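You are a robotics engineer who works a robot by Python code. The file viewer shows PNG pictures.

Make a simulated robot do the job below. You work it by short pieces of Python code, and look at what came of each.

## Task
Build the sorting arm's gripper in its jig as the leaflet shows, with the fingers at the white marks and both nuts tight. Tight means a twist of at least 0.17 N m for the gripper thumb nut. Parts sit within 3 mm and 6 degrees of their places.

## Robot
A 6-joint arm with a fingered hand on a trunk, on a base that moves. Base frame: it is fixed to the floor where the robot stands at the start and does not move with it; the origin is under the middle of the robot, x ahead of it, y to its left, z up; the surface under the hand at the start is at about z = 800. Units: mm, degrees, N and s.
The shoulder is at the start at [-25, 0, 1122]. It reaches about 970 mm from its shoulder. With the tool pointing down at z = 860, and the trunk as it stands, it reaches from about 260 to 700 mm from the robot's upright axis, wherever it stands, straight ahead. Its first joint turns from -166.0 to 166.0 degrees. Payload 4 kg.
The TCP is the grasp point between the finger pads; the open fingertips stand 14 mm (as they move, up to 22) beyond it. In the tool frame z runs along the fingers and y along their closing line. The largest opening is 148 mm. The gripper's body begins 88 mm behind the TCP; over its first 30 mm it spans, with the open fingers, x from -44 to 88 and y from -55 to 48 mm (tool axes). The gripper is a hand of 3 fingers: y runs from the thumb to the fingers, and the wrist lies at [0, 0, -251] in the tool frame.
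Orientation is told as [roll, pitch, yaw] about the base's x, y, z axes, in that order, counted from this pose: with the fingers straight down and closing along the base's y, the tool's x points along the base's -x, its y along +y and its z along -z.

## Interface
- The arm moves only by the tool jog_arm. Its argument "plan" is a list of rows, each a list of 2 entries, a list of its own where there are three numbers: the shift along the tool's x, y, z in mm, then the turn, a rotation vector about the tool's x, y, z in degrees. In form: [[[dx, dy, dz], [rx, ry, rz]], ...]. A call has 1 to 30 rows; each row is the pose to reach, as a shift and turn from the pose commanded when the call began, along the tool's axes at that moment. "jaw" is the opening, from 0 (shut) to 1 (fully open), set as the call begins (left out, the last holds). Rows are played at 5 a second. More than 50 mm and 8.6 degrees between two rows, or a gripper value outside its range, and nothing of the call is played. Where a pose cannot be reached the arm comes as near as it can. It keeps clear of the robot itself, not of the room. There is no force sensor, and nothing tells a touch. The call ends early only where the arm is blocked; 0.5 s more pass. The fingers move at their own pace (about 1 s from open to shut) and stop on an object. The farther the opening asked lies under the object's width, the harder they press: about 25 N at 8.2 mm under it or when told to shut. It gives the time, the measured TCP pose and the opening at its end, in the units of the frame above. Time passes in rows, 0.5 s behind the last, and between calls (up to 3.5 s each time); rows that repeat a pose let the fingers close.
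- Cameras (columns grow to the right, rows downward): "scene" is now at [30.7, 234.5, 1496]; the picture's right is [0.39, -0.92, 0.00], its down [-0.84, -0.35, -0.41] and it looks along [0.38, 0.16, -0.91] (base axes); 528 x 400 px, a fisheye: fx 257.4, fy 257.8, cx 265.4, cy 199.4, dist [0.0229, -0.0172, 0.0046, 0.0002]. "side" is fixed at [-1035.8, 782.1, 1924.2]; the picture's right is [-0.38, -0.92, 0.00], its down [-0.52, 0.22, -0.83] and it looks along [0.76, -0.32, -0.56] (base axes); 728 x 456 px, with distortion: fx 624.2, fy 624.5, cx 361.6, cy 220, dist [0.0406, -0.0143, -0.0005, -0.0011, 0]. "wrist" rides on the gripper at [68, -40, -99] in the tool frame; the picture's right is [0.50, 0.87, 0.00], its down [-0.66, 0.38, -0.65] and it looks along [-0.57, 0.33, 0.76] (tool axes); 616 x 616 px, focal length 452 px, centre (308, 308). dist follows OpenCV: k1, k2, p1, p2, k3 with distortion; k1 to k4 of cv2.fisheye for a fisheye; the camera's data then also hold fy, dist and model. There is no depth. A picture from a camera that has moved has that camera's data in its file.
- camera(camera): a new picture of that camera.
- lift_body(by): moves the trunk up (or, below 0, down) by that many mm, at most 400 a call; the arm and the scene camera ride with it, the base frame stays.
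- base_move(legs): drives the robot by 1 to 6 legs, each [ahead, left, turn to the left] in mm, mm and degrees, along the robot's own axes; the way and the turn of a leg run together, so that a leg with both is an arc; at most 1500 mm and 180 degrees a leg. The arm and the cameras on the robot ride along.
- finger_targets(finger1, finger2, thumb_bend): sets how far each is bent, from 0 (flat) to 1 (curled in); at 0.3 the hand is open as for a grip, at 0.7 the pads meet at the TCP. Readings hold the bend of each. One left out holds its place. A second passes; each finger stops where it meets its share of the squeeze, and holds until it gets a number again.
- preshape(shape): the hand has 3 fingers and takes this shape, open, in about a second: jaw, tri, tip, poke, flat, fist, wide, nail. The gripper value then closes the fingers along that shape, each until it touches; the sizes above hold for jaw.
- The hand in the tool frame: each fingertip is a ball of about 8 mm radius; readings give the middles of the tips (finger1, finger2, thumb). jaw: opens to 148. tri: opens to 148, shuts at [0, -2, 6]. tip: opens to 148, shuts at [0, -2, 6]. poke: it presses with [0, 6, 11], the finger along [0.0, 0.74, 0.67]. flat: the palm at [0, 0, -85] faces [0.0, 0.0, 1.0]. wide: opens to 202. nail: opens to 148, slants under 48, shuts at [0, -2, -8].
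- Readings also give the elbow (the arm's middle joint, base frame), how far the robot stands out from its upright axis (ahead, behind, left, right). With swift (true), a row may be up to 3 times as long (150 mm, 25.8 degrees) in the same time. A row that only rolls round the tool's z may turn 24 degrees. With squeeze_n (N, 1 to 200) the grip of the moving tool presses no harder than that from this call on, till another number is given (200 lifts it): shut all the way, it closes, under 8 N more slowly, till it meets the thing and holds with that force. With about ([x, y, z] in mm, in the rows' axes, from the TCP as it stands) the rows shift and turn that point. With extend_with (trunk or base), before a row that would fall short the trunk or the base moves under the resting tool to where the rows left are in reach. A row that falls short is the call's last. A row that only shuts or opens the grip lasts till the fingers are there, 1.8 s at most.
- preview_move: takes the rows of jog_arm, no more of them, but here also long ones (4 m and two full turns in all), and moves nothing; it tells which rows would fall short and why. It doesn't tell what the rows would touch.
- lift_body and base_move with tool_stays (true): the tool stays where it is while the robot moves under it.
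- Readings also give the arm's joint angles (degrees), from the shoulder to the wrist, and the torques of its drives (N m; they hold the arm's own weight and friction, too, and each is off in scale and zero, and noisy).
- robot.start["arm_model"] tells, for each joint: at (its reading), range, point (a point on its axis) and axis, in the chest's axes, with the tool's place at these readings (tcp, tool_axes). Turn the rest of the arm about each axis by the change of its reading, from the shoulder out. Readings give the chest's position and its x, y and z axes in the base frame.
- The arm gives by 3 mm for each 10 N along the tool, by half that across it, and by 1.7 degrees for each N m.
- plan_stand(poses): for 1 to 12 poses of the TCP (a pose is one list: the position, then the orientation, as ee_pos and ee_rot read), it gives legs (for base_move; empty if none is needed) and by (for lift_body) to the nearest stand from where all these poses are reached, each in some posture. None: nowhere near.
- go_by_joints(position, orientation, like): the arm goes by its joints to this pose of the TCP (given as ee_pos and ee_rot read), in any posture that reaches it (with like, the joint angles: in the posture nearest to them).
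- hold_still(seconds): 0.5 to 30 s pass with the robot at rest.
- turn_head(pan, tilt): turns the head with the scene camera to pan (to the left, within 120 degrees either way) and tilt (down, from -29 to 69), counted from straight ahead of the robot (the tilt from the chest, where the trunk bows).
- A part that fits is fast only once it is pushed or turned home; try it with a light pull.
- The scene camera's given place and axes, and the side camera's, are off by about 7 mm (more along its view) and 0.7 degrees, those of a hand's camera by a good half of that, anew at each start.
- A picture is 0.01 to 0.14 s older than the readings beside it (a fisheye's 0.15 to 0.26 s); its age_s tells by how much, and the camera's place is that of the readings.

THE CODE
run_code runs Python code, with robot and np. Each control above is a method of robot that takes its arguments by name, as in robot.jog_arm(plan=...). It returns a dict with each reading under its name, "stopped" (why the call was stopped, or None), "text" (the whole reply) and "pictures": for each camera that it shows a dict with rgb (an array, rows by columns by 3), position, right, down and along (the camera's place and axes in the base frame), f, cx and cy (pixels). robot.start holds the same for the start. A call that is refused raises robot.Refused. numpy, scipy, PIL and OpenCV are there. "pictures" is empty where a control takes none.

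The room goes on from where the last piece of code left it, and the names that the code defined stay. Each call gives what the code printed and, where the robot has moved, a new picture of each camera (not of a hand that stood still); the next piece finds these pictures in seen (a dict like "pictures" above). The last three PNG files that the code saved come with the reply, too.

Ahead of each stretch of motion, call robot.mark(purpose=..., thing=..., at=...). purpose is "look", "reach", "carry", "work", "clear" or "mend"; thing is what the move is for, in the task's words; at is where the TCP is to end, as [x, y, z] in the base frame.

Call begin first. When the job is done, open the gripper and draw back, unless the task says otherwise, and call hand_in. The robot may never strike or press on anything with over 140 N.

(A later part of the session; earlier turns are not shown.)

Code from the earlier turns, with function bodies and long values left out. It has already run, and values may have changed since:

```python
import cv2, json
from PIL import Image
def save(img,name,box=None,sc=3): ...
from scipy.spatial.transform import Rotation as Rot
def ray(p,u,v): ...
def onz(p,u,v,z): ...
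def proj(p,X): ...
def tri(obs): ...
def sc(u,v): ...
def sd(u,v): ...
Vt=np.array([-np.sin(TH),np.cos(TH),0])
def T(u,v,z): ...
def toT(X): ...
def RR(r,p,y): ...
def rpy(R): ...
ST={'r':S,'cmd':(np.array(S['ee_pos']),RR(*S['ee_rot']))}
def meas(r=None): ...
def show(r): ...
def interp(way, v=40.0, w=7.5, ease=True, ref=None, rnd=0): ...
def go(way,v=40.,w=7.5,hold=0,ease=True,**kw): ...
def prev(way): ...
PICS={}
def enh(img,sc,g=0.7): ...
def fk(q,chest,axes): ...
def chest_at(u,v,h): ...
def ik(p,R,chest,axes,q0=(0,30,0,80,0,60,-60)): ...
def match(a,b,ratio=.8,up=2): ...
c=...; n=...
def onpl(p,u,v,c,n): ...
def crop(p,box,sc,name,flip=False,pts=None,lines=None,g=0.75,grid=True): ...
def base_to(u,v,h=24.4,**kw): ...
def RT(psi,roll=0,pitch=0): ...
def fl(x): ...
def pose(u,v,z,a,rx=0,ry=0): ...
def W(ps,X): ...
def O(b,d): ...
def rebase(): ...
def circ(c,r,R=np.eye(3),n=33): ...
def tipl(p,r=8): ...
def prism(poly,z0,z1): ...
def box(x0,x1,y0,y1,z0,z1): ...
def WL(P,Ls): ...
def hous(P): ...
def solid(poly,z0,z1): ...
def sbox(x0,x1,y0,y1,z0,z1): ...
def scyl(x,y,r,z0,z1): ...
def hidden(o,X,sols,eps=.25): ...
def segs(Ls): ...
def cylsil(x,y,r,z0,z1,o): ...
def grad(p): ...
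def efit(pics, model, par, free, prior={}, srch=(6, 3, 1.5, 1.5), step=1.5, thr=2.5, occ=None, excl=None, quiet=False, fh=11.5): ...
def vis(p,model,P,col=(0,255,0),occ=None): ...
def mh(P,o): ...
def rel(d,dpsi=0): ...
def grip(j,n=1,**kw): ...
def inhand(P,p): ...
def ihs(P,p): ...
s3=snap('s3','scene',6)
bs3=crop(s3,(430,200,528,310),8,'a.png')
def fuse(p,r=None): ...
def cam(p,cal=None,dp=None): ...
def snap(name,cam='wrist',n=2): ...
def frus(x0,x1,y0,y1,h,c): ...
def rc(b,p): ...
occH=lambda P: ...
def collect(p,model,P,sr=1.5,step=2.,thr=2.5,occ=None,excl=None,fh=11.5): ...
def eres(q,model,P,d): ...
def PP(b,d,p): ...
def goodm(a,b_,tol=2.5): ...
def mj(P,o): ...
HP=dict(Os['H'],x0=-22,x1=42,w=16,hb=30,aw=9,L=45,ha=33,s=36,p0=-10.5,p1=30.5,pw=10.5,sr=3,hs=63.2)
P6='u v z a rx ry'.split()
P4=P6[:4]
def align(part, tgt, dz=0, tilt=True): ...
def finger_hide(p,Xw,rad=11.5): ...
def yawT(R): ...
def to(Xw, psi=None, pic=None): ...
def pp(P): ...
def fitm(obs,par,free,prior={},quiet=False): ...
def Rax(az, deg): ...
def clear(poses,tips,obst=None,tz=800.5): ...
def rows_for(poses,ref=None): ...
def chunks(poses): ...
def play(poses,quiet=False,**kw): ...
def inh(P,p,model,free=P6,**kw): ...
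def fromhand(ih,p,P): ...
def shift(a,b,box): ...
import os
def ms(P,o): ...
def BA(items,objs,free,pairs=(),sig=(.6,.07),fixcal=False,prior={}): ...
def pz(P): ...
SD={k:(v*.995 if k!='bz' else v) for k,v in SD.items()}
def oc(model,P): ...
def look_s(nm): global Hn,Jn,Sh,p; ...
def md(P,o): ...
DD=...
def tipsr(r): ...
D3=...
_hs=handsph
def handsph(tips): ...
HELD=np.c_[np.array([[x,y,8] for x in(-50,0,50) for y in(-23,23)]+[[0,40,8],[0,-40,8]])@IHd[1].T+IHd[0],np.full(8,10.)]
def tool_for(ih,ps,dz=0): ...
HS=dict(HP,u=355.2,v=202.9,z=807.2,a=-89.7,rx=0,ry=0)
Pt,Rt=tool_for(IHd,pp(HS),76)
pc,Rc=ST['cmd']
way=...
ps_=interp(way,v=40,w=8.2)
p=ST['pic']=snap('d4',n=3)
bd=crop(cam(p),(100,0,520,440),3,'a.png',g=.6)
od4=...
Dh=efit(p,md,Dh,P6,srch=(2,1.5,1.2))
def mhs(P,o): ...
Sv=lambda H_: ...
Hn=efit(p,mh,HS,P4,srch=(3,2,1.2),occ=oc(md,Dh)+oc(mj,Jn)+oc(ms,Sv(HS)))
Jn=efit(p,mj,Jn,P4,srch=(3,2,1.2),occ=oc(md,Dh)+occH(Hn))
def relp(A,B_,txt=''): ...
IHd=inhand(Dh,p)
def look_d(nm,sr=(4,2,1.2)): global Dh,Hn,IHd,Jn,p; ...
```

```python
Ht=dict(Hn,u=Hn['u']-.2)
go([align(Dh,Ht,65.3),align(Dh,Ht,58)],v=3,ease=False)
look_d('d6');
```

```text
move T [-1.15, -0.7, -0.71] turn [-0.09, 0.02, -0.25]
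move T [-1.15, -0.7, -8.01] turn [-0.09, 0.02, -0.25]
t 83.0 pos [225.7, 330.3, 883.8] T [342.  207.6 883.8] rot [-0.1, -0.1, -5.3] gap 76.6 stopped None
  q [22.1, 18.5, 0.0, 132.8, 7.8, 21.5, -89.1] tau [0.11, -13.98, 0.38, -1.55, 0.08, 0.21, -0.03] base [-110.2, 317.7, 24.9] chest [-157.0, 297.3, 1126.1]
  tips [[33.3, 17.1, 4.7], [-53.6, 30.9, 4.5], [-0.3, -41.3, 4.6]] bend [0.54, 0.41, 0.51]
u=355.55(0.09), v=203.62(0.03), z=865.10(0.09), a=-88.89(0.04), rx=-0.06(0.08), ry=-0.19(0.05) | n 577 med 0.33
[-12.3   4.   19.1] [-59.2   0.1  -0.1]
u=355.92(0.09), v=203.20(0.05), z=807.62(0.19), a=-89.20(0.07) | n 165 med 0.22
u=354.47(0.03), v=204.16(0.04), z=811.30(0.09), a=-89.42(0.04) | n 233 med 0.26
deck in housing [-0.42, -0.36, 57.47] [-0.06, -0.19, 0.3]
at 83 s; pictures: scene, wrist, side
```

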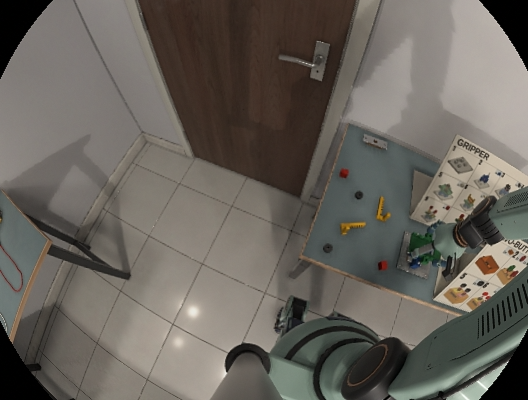

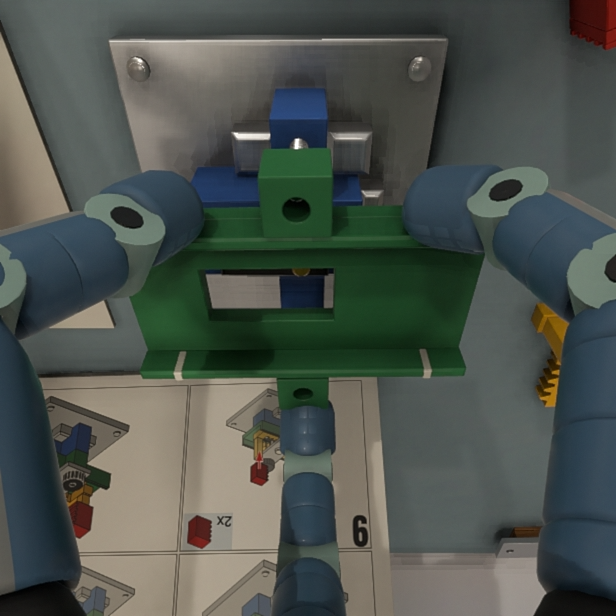

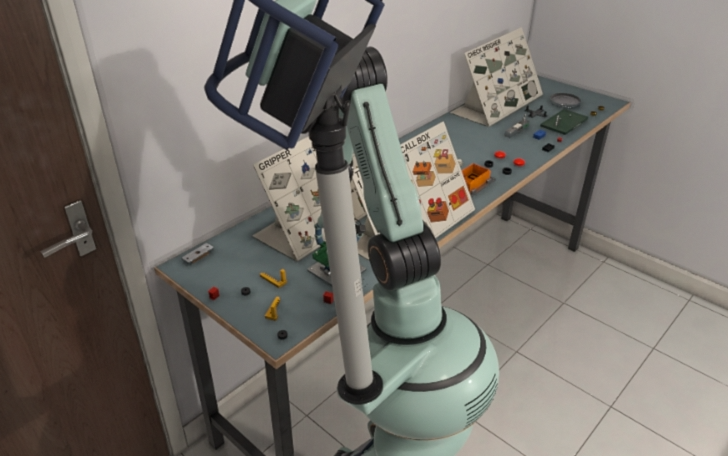

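```python
go([rel((.2,-.3,-17),-.2)+(7,),rel((.2,-.3,-25.5),-.2)+(4,)],ease=False)
p=ST['pic']=snap('d7',n=3)
Dh=efit(p,md,fromhand(IHd,p,DD),P6,srch=(4,2,1.2));print(*ihs(Dh,p));print(toT(ST['cmd'][0]))
Jn=efit(p,mj,dict(Jn,z=808.7),P4,srch=(4,3,2,1.2),occ=oc(md,Dh)+occH(Hn))
```

```text
t 84.5 pos [227.0, 329.8, 860.3] T [343.  206.6 860.3] rot [0.0, -0.5, -5.7] gap 76.5 stopped None
  q [21.9, 22.3, 0.0, 132.9, 9.7, 17.3, -90.5] tau [0.5, -12.86, 0.37, -0.76, 0.17, 0.12, -0.04] base [-110.2, 317.7, 24.9] chest [-157.3, 297.3, 1126.2]
  tips [[33.3, 17.1, 4.7], [-53.6, 30.9, 4.5], [0.3, -40.4, 5.2]] bend [0.54, 0.41, 0.51]
u=356.11(0.09), v=203.14(0.03), z=841.94(0.10), a=-89.25(0.04), rx=0.14(0.08), ry=-0.30(0.05) | n 565 med 0.38
[-12.2   4.1  18.4] [-59.2   0.2  -0.2]
[341.9 206.  857.6]
u=354.36(0.03), v=203.83(0.04), z=811.01(0.08), a=-89.50(0.04) | n 190 med 0.29
at 84 s; pictures: scene, wrist, side
```

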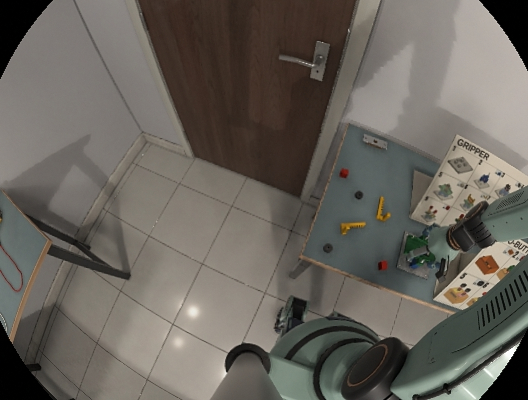

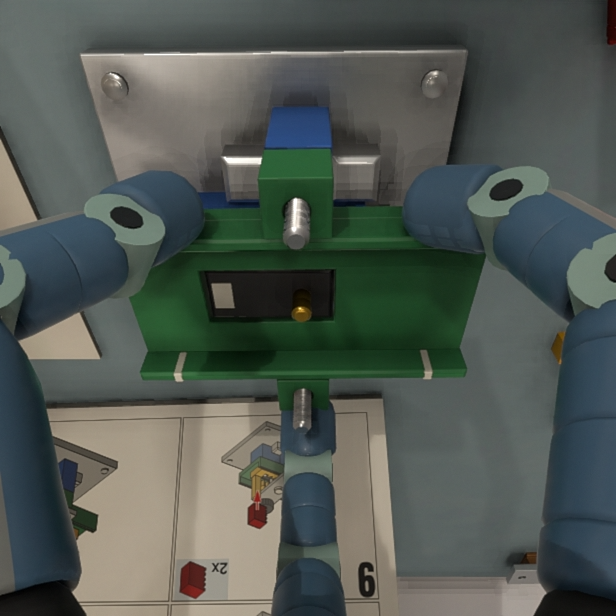

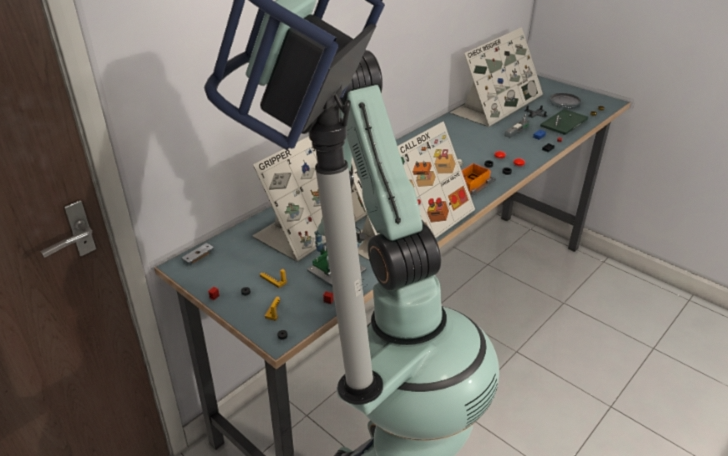

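```python
Hx=dict(HP,**pz(Dh));Hx['z']-=33
def mst(P,o):
    Ls,sol=ms(P,o);return Ls[-5:]+Ls[:1],sol
Sx=efit(p,mst,Sv(Hx),['u','v','z'],srch=(5,3,2,1.2))
relp(Dh,Sx,'servo in deck')
crop(cam(p),(190,90,400,440),4,'a.png',g=.55,lines=vis(p,mhs,Hx,occ=oc(md,Dh))+vis(p,mst,Sv(Hx),(255,255,0)));
```

```text
u=352.84(0.25), v=203.84(0.06), z=815.31(0.29) | n 108 med 0.32
servo in deck [-0.88, -3.33, -26.62] [0.0, 0.0, 0.0]
at 84 s; pictures: a.png
```

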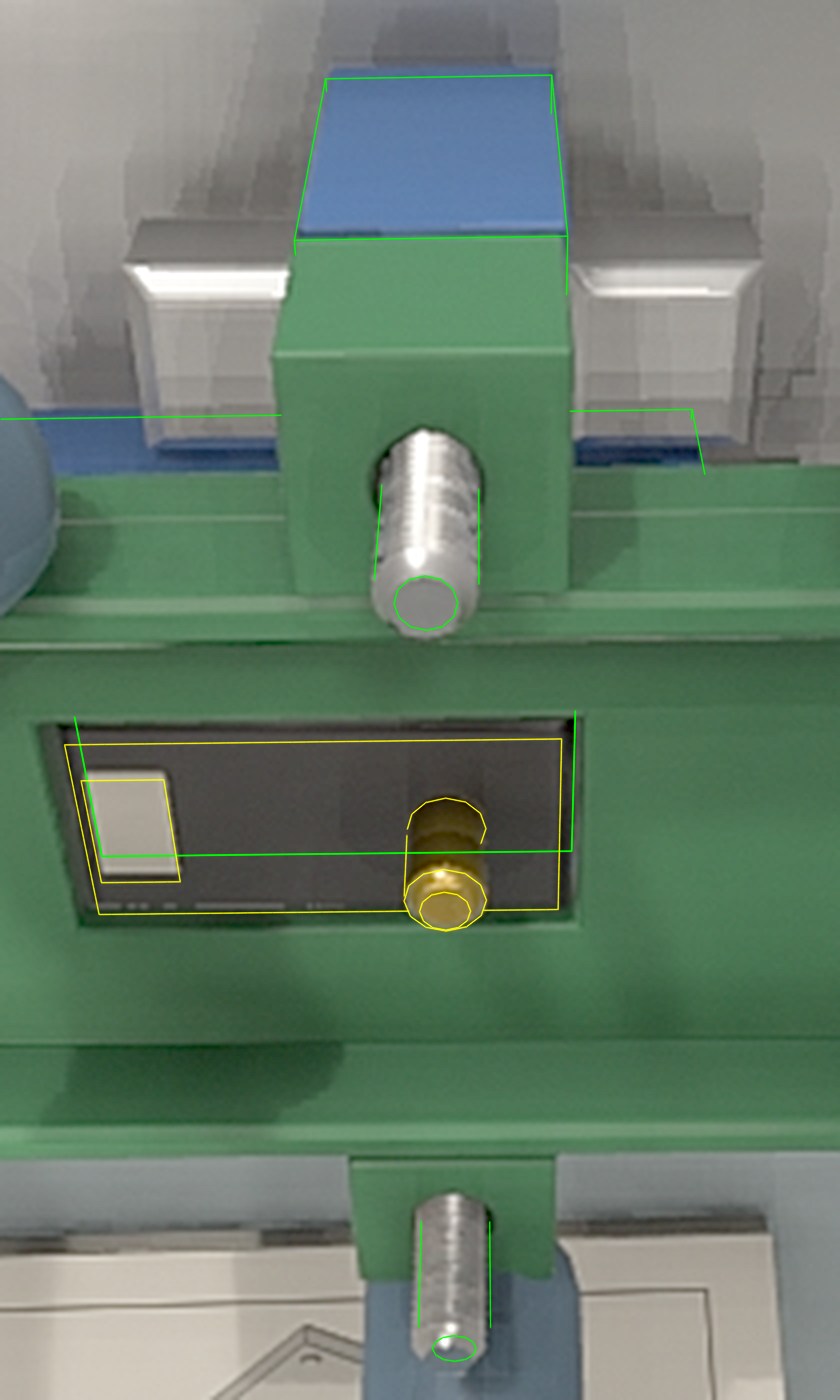

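```python
def rect(p,C,ex,ey,wmm,hmm,s):
    xs=(np.arange(int(wmm*s))-wmm*s/2+.5)/s;ys=(np.arange(int(hmm*s))-hmm*s/2+.5)/s
    G=C+xs[None,:,None]*ex+ys[:,None,None]*ey;uv=proj(cam(p),G.reshape(-1,3)).reshape(G.shape[0],G.shape[1],2).astype(np.float32)
    return cv2.remap(p['rgb'],uv[...,0],uv[...,1],cv2.INTER_LANCZOS4)
ex_=np.cross([0,0,1],n);ex_/=np.linalg.norm(ex_);ex_*=np.sign(-ex_@Vt);ey_=np.cross(n,ex_);ey_*=np.sign(-ey_[2])
ims=[]
for k,uv in(('leafA',(139.5,124.5)),('leafB',(63,58.5))):
    C=onpl(cam(PICS[k]),*uv,c,n);ims.append(enh(rect(PICS[k],C,ex_,ey_,90,80,8),1,.6))
Image.fromarray(np.hstack(ims)).save('a.png')
br1=crop(cam(PICS['d1']),(80,395,330,616),5.5,'b.png',g=.7)
br2=crop(cam(PICS['v3']),(395,440,500,610),7,'c.png',g=.7)
```

```text
at 84 s; pictures: a.png, b.png, c.png
```

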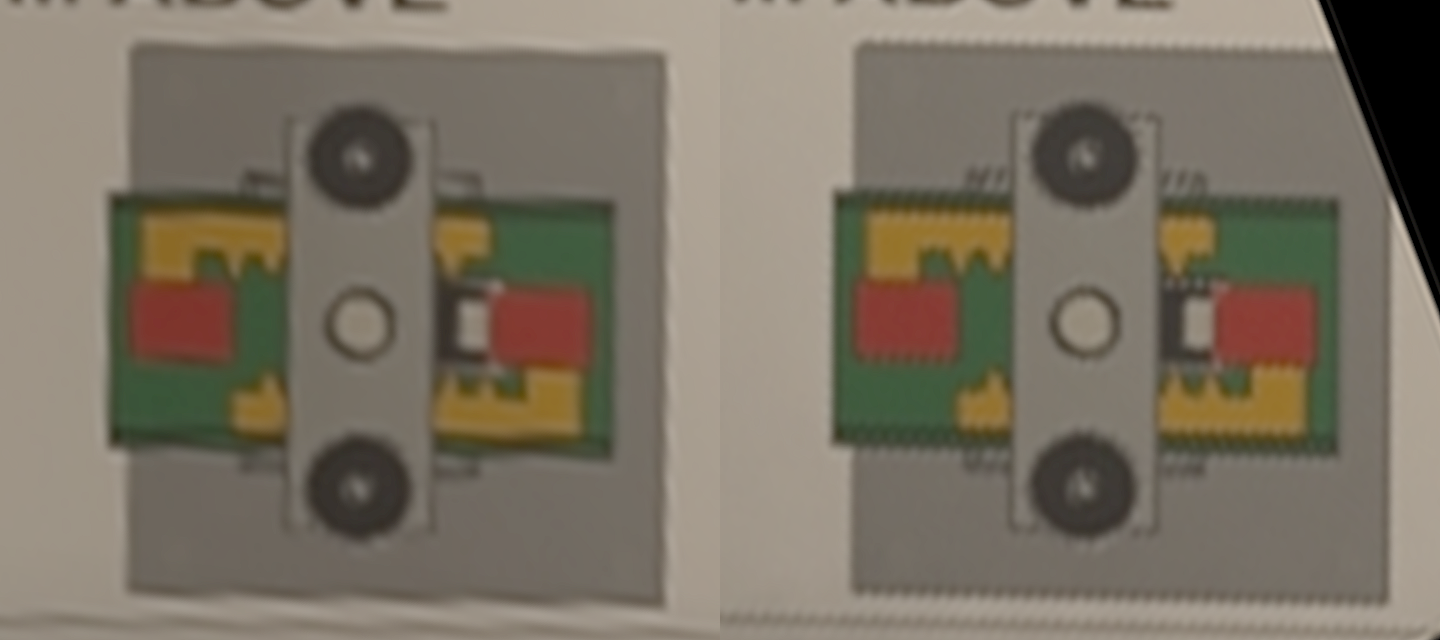

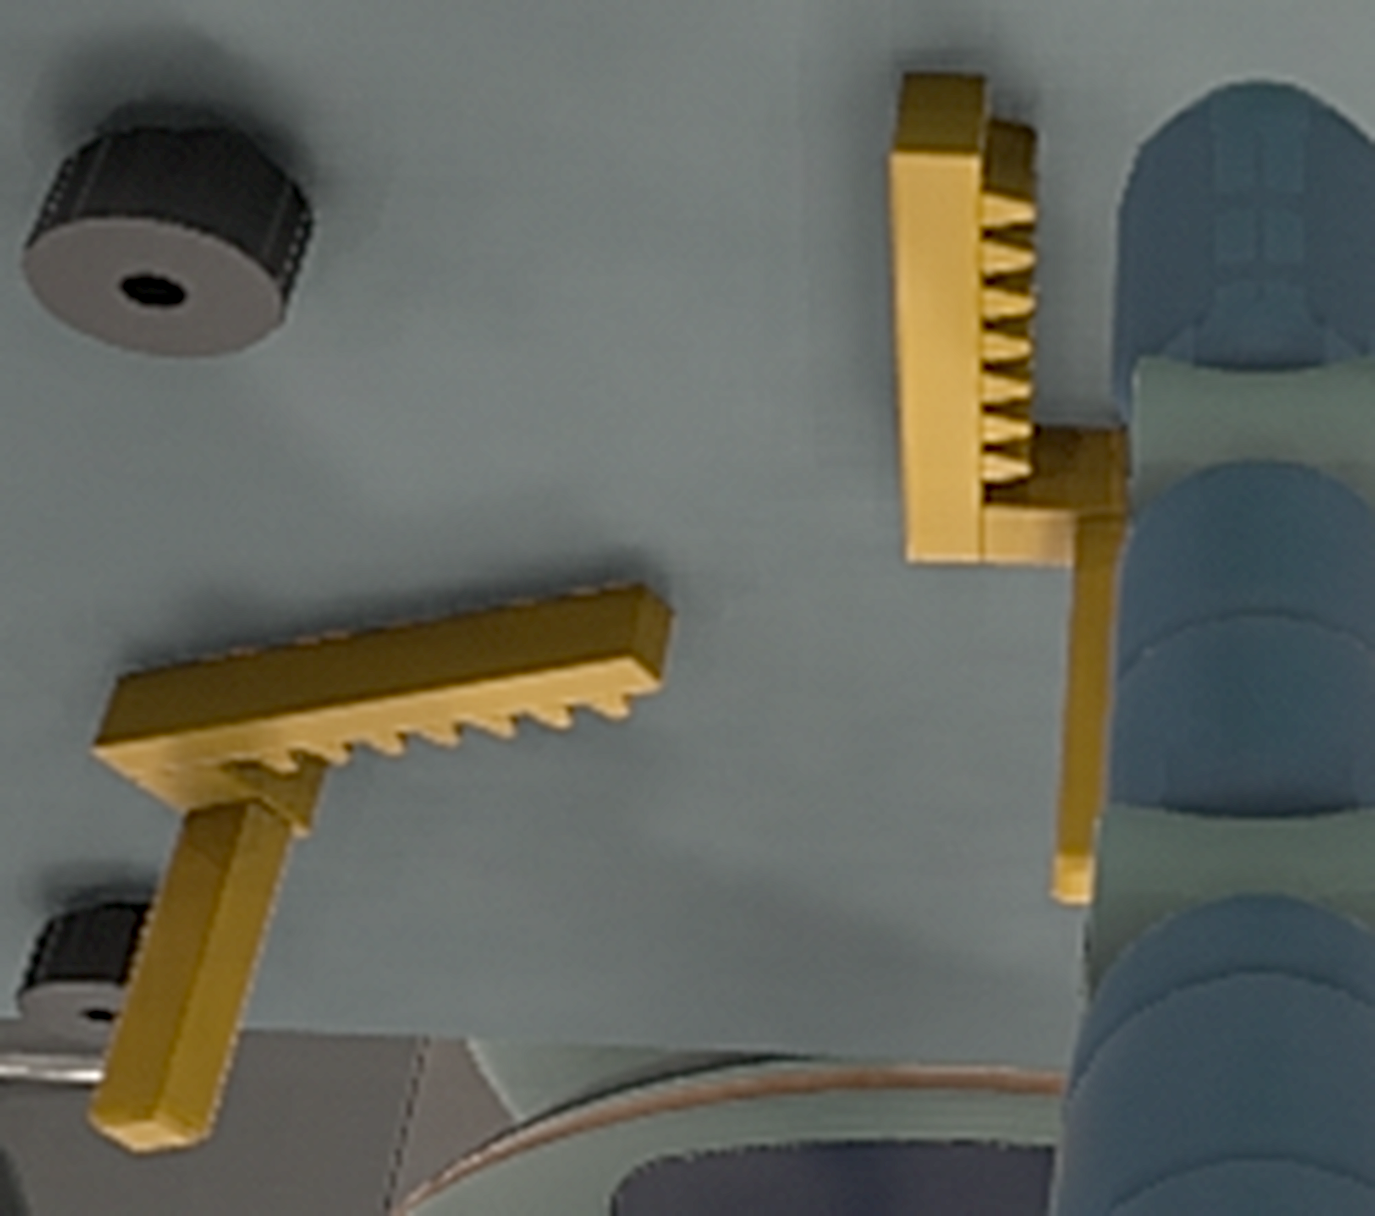

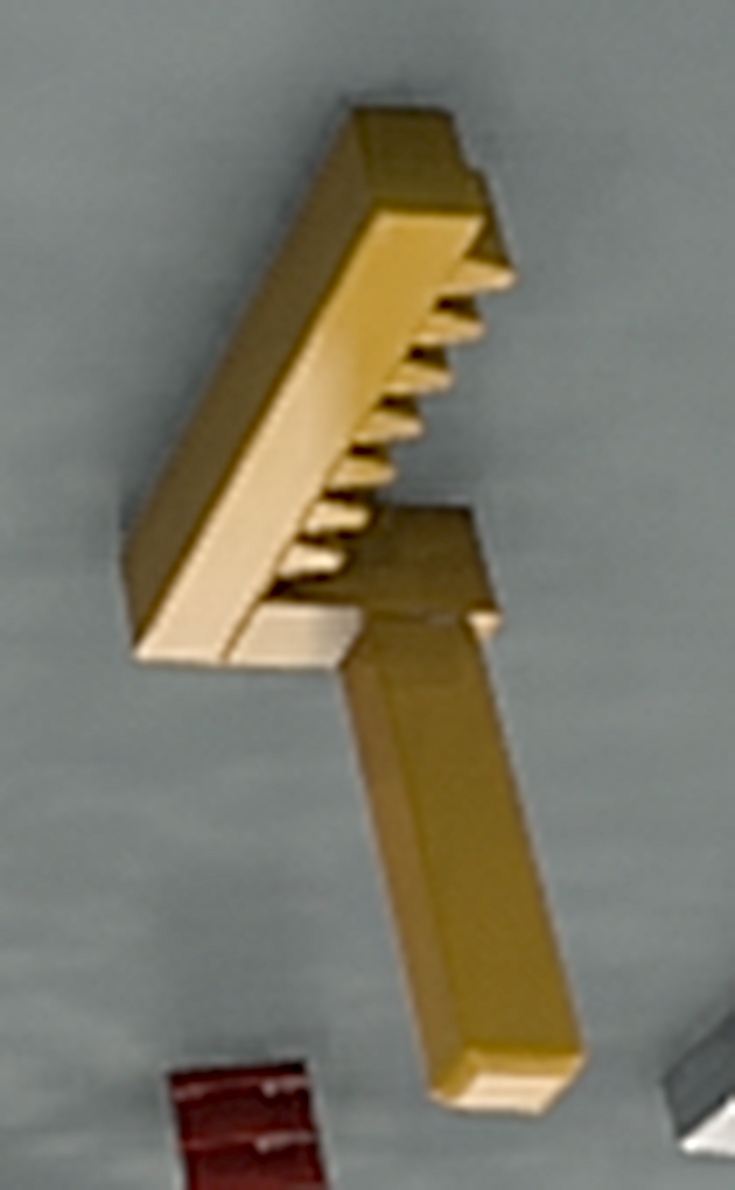

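```python
print('box',toT(onz(*bs3(343,520),845)),toT(onz(*bs3(175,445),845)),'pinion',toT(onz(*bs3(345,397),810)), 'jig by scene', toT(onz(s3,264.5,192,818)))
HELD=None
robot.mark(purpose='clear',thing='gripper deck',at=fl(T(350,215,900)))
play([rel((0,0,1.5))]*2,jaw=0.86,quiet=True)
p=snap('d8',n=3)
DS=efit(p,md,Dh,P6,srch=(5,3,2,1.2))
go([rel((2,5,42))],v=25,quiet=True);rebase()
p=snap('d9',n=3)
DS=efit(p,md,dict(DS,rx=0,ry=0),P6,srch=(5,3,2,1.2))
robot.mark(purpose='reach',thing='gripper pinion',at=fl(T(453,-523,820)))
way=[(T(370,215,1060),RT(-35)),(T(400,150,1135),RT(-40)),(T(420,20,1135),RT(-45))]
ps_=interp(way,v=45);clear(ps_,tipsr(40));play(ps_,jaw=0.33,quiet=True)
r=base_to(35,-70)
```

```text
box [ 386.2 -495.6  845. ] [ 387.5 -399.   845. ] pinion [ 457.6 -519.7  810. ] jig by scene [364.9 211.8 818. ]
u=356.11(0.07), v=203.45(0.02), z=841.41(0.07), a=-89.35(0.03), rx=0.21(0.06), ry=-0.06(0.05) | n 671 med 0.36
u=356.31(0.05), v=203.17(0.02), z=841.83(0.07), a=-89.40(0.03), rx=0.01(0.08), ry=-0.08(0.06) | n 781 med 0.28
{'studF': (38.2, 0), 'studN': (44.0, 0), 'leafC': (48.3, 0)}
t 92.7 pos [541.5, -182.9, 1132.2] T [ 417.6 -390.3 1132.2] rot [0.2, -0.2, -21.2] gap 48.4 stopped None
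  q [40.9, 16.0, 0.0, 86.0, 5.5, 71.9, -86.9] tau [0.75, -16.01, 0.4, -4.71, 0.05, 0.21, 0.02] base [63.0, -50.2, 24.4] chest [11.8, -72.1, 1126.6]
  tips [[27.7, 15.7, 5.6], [-27.9, 15.5, 6.5], [-0.1, -32.8, 5.6]] bend [0.57, 0.57, 0.57]
base T [ 36.6 -71.7   0. ]
at 93 s; pictures: scene, wrist, side
```

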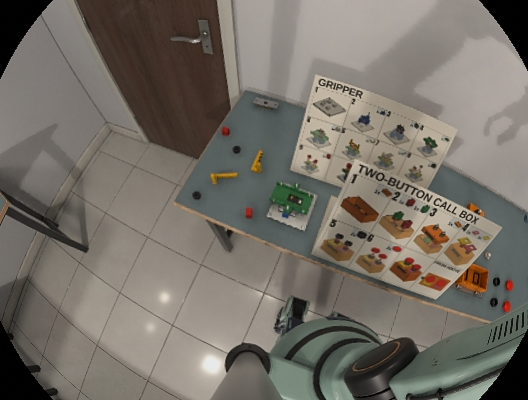

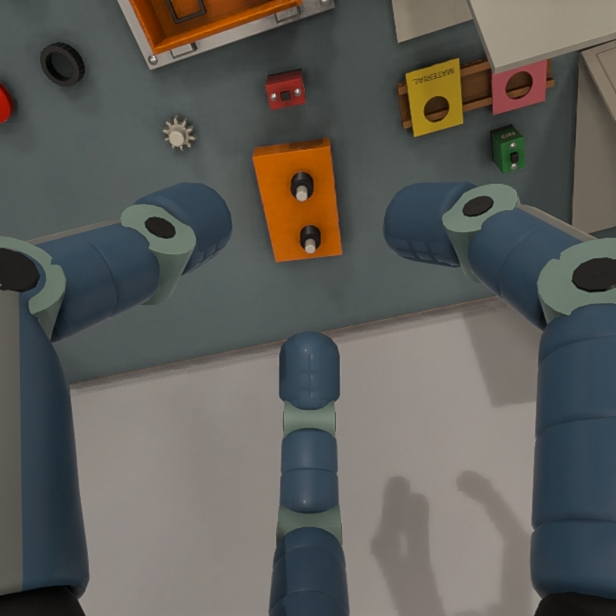

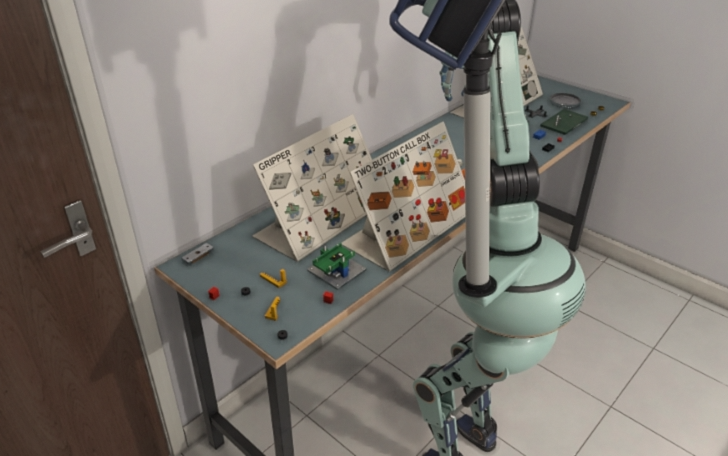

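```python
p=ST['pic']=snap('p0',n=3);q=cam(p)
X=onz(q,178,136,818);print('pinion',toT(X),'box',toT(onz(q,152,53,802)),'lid',toT(onz(q,254,157,825)),toT(onz(q,274,262,825)),'switch',toT(onz(q,268,108,825)))
g=np.array([X[0],X[1],865])
way=[(T(440,-490,1080),RT(-45)),(g+[0,0,90],RT(-45)),(g,RT(-45),30)]
ps_=interp(way,v=45);clear(ps_,tipsr(32),{'box':(370,-480,25,846)},tz=800);prev(way)
play(ps_)
p=ST['pic']=snap('p1',n=4)
bp=crop(cam(p),(250,105,370,225),9,'a.png',g=1.0);
```

```text
pinion [ 454.8 -524.7  818. ] box [ 389.5 -520.3  802. ] lid [ 489.5 -463.1  825. ] [ 606.5 -482.9  825. ] switch [ 452.  -436.5  825. ]
{'table': (49.0, 9), 'box': (44.0, 9)}
every row is in reach
fingertips at the last pose, as now bent (base frame): [[610.0, -265.0, 860.0], [662.0, -285.0, 860.0], [619.0, -321.0, 860.0]]
t 95.2 pos [630.0, -288.1, 866.0] T [ 454.7 -522.6  866. ] rot [0.2, -0.1, -20.9] gap 48.4 stopped None
  q [45.7, 51.5, 0.0, 69.8, 7.2, 53.2, -94.7] tau [2.4, -23.22, 0.4, -3.76, 0.08, 0.14, 0.05] base [62.9, -49.9, 24.4] chest [11.4, -70.8, 1126.3]
  tips [[27.7, 15.7, 5.6], [-27.9, 15.5, 6.5], [-0.1, -32.8, 5.6]] bend [0.57, 0.57, 0.57]
at 95 s; pictures: scene, wrist, side, a.png
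```

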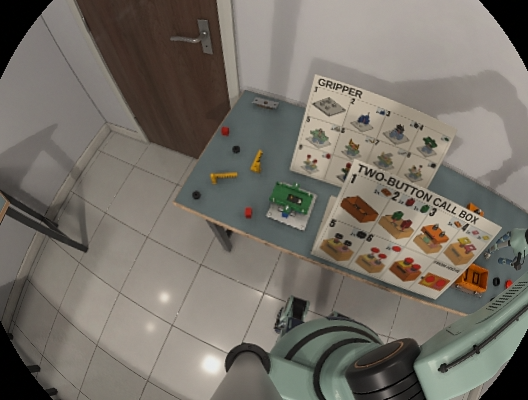

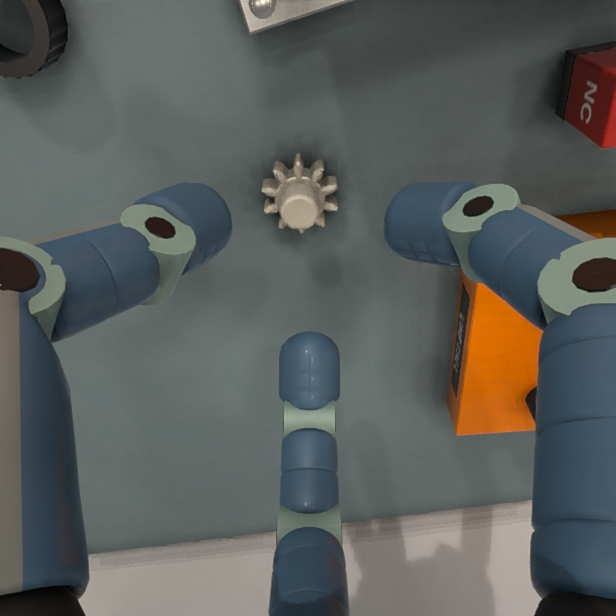

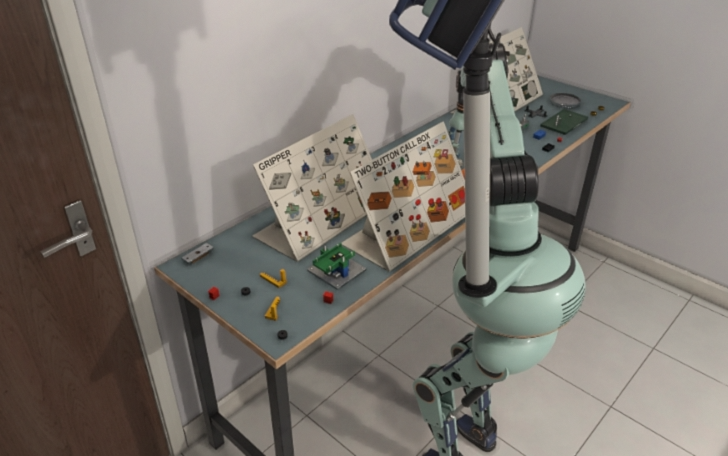

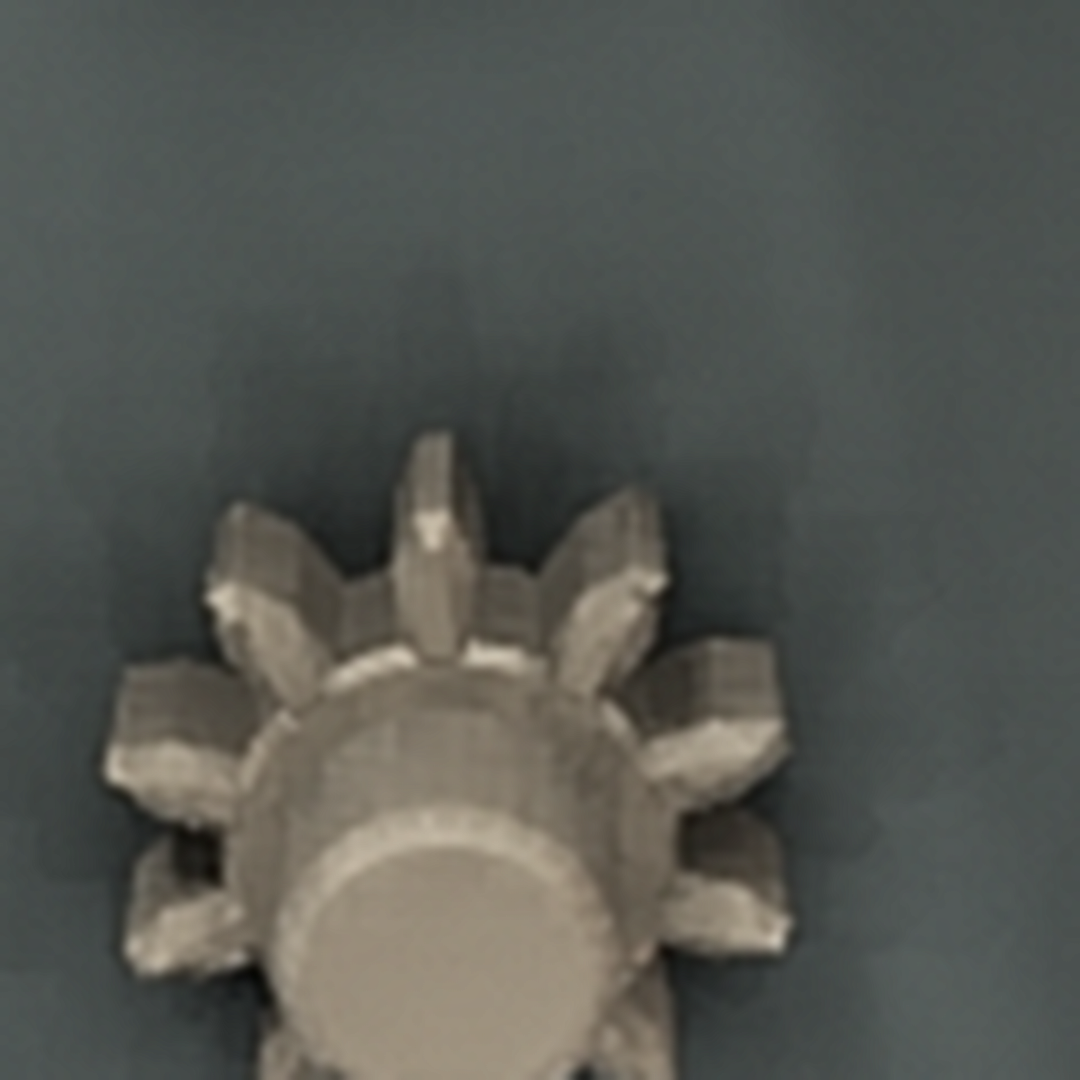

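```python
def mp(P,o):
    Ls=[];sol=[scyl(0,0,P['rr'],0,P['ht']),scyl(0,0,P['rh'],0,P['hh']-1),scyl(0,0,P['rh']-1,0,P['hh'])]
    for k in range(10):
        a=np.radians(36*k);Rk=np.array([[np.cos(a),-np.sin(a)],[np.sin(a),np.cos(a)]])
        poly=np.array([[P['rr'],-P['wm']],[P['rm'],-P['wm']],[P['rt'],-P['wt']],[P['rt'],P['wt']],[P['rm'],P['wm']],[P['rr'],P['wm']]])@Rk.T
        for z in(P['zb'],P['ht']): Ls.append(np.c_[poly,np.full(6,z)])
        Ls+=[np.array([[*poly[i],P['zb']],[*poly[i],P['ht']]]) for i in(2,3)]
        sol.append(solid(poly,P['zb'],P['ht']))
    Ls+=[circ((0,0,P['hh']),P['rh']-P['hc'],n=25),circ((0,0,P['hh']-P['hc']),P['rh'],n=25)]+cylsil(0,0,P['rh'],P['ht']+3,P['hh']-1,o)
    return Ls,sol
pts={}
for k,(tp,bt) in {0:((432,515),(434,434)),1:((661,582),(645,488)),2:((787,735),(770,645)),3:((788,936),None),-1:((214,595),(236,508)),-2:((108,765),(126,672)),-3:((135,965),None)}.items():
    pts['rt*np.cos(%f),rt*np.sin(%f),ht'%((np.radians(-36*k),)*2)]=tp
    if bt: pts['rt*np.cos(%f),rt*np.sin(%f),zb'%((np.radians(-36*k),)*2)]=bt
pts['0,0,hh']=(446,982)
PN=dict(u=454.8,v=-524.7,z=800,a=165,rt=14.8,ht=9,zb=0,hh=21,rr=9.3,rm=12,wm=1.7,wt=.6,rh=6.5,hc=1)
PN=fitm(PP(bp,pts,p),PN,'u v a rt ht hh'.split())
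PN=efit(p,mp,PN,'u v a rt ht hh rh hc wm wt rm'.split(),srch=(2,1.2,1),step=1)
P0n=efit(PICS['p0'],mp,PN,['u','v'],srch=(3,2,1),step=1)
crop(cam(p),(250,140,350,245),9,'a.png',g=1.0,lines=vis(p,mp,PN));
```

```text
u=456.58(0.10), v=-527.04(0.06), a=167.32(0.24), rt=14.77(0.07), ht=8.73(0.24), hh=19.66(0.35) rms 0.41 worst [(2, 1.4), (7, 0.8), (5, 0.6)]
u=456.88(0.07), v=-527.25(0.03), a=167.09(0.11), rt=14.88(0.04), ht=7.76(0.16), hh=18.81(0.20), rh=7.02(0.06), hc=1.08(0.07), wm=1.75(0.04), wt=0.71(0.04), rm=12.46(0.20) | n 283 med 0.19
u=456.34(0.07), v=-527.53(0.08) | n 278 med 0.36
at 95 s; pictures: a.png
```

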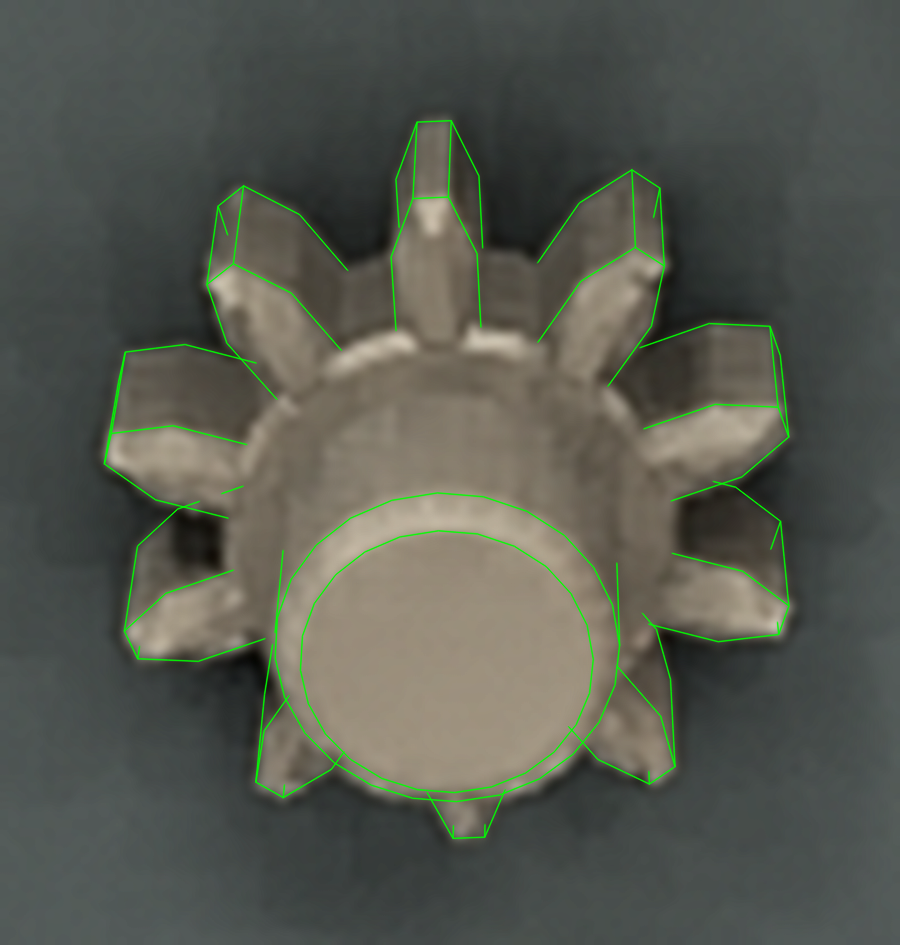

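```python
g=T(PN['u'],PN['v'],824.5)
go([to(g,-45)],v=12,jaw=0.26)
p=ST['pic']=snap('p2',n=4)
P2=efit(p,mp,PN,['u','v','a'],srch=(8,5,3,2,1),step=1);print(*ihs(P2,p))
P2z=efit(p,mp,P2,P4,srch=(2,1),step=1);print(*ihs(P2z,p),toT(p['ee'][0]))
crop(cam(p),(200,160,420,380),5,'a.png',g=1.0,lines=vis(p,mp,P2z));
```

```text
t 96.5 pos [633.7, -291.2, 824.2] T [ 456.8 -527.   824.2] rot [-0.4, 0.1, -20.3] gap 38.0 stopped None
  q [45.2, 56.5, 0.0, 67.2, 6.7, 51.0, -94.7] tau [2.25, -23.02, 0.31, -4.09, 0.06, 0.13, 0.07] base [62.9, -49.9, 24.4] chest [11.4, -70.8, 1126.3]
  tips [[23.1, 12.9, 5.9], [-23.5, 13.4, 6.6], [-0.2, -27.0, 6.0]] bend [0.6, 0.6, 0.59]
u=456.79(0.03), v=-526.87(0.02), a=167.12(0.10) | n 265 med 0.25
[ 0.5 -0.1 24.6] [-148.2   -0.1    0.4]
u=456.31(0.13), v=-526.73(0.04), z=800.82(0.22), a=167.14(0.10) | n 269 med 0.24
[ 0.9 -0.3 23.7] [-148.2   -0.1    0.4] [ 457.3 -527.1  824.6]
at 97 s; pictures: scene, wrist, side, a.png
```

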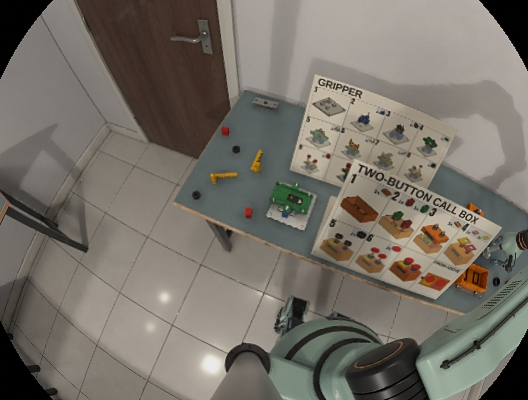

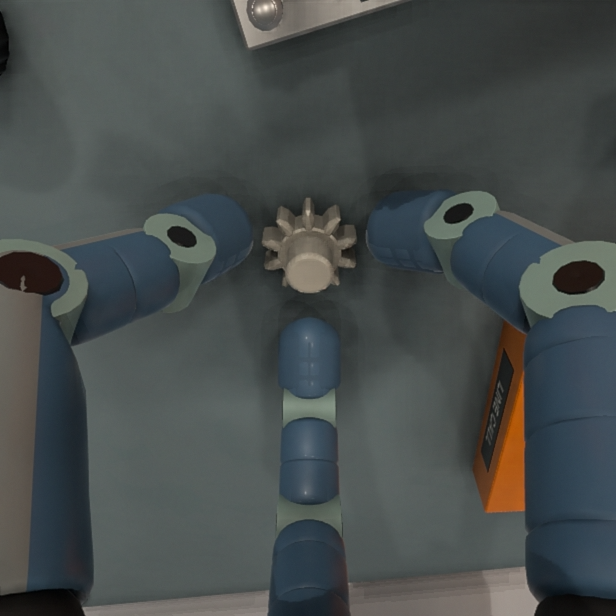

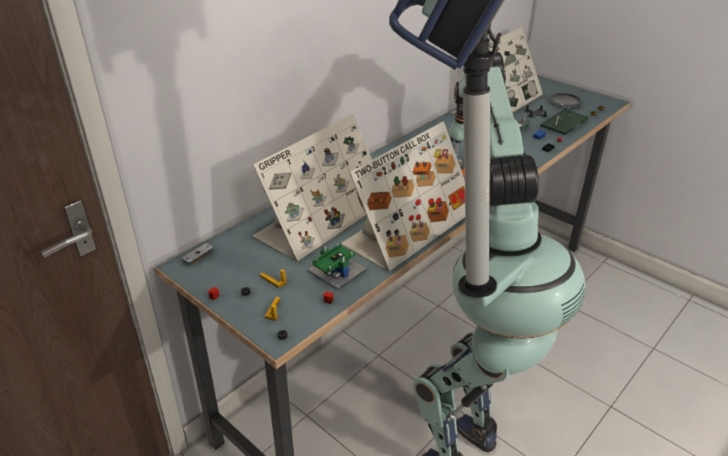

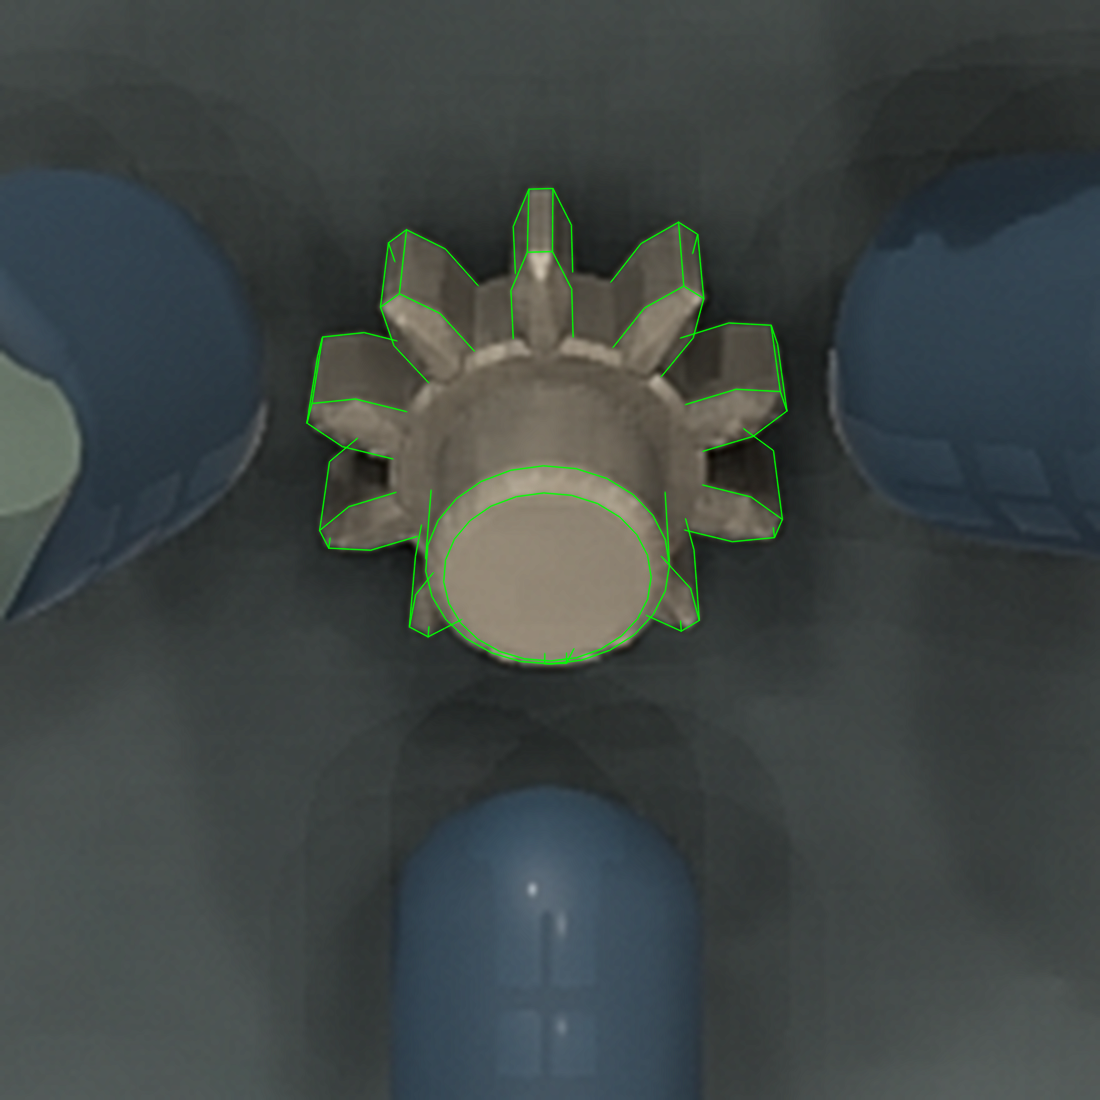

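```python
play([rel((-.3,0,-1.0))]*4,jaw=0.0,squeeze_n=10)
p=ST['pic']=snap('p3',n=4)
P3=efit(p,mp,P2z,P6,srch=(5,3,2,1),step=1,fh=10.5);print(*ihs(P3,p))
crop(cam(p),(200,160,420,380),5,'a.png',g=.9,lines=vis(p,mp,P3)+tipl(p));
```

```text
t 97.8 pos [633.6, -291.2, 823.7] T [ 456.7 -526.9  823.7] rot [-0.4, 0.1, -20.3] gap 12.9 stopped None
  q [45.2, 56.6, 0.0, 67.2, 6.7, 51.0, -94.8] tau [2.31, -22.1, 0.19, -3.77, 0.11, 0.15, 0.06] base [62.9, -49.9, 24.4] chest [11.2, -70.7, 1126.3]
  tips [[13.8, 8.5, 7.1], [-13.1, 7.5, 5.7], [0.3, -14.1, 5.8]] bend [0.65, 0.67, 0.67]
u=454.91(0.22), v=-526.61(0.08), z=801.55(0.39), a=168.20(0.18), rx=1.43(0.29), ry=0.48(0.45) | n 135 med 0.26
[ 1.7 -1.2 22.4] [-147.2   -1.3   -0.6]
at 98 s; pictures: scene, wrist, side, a.png
```

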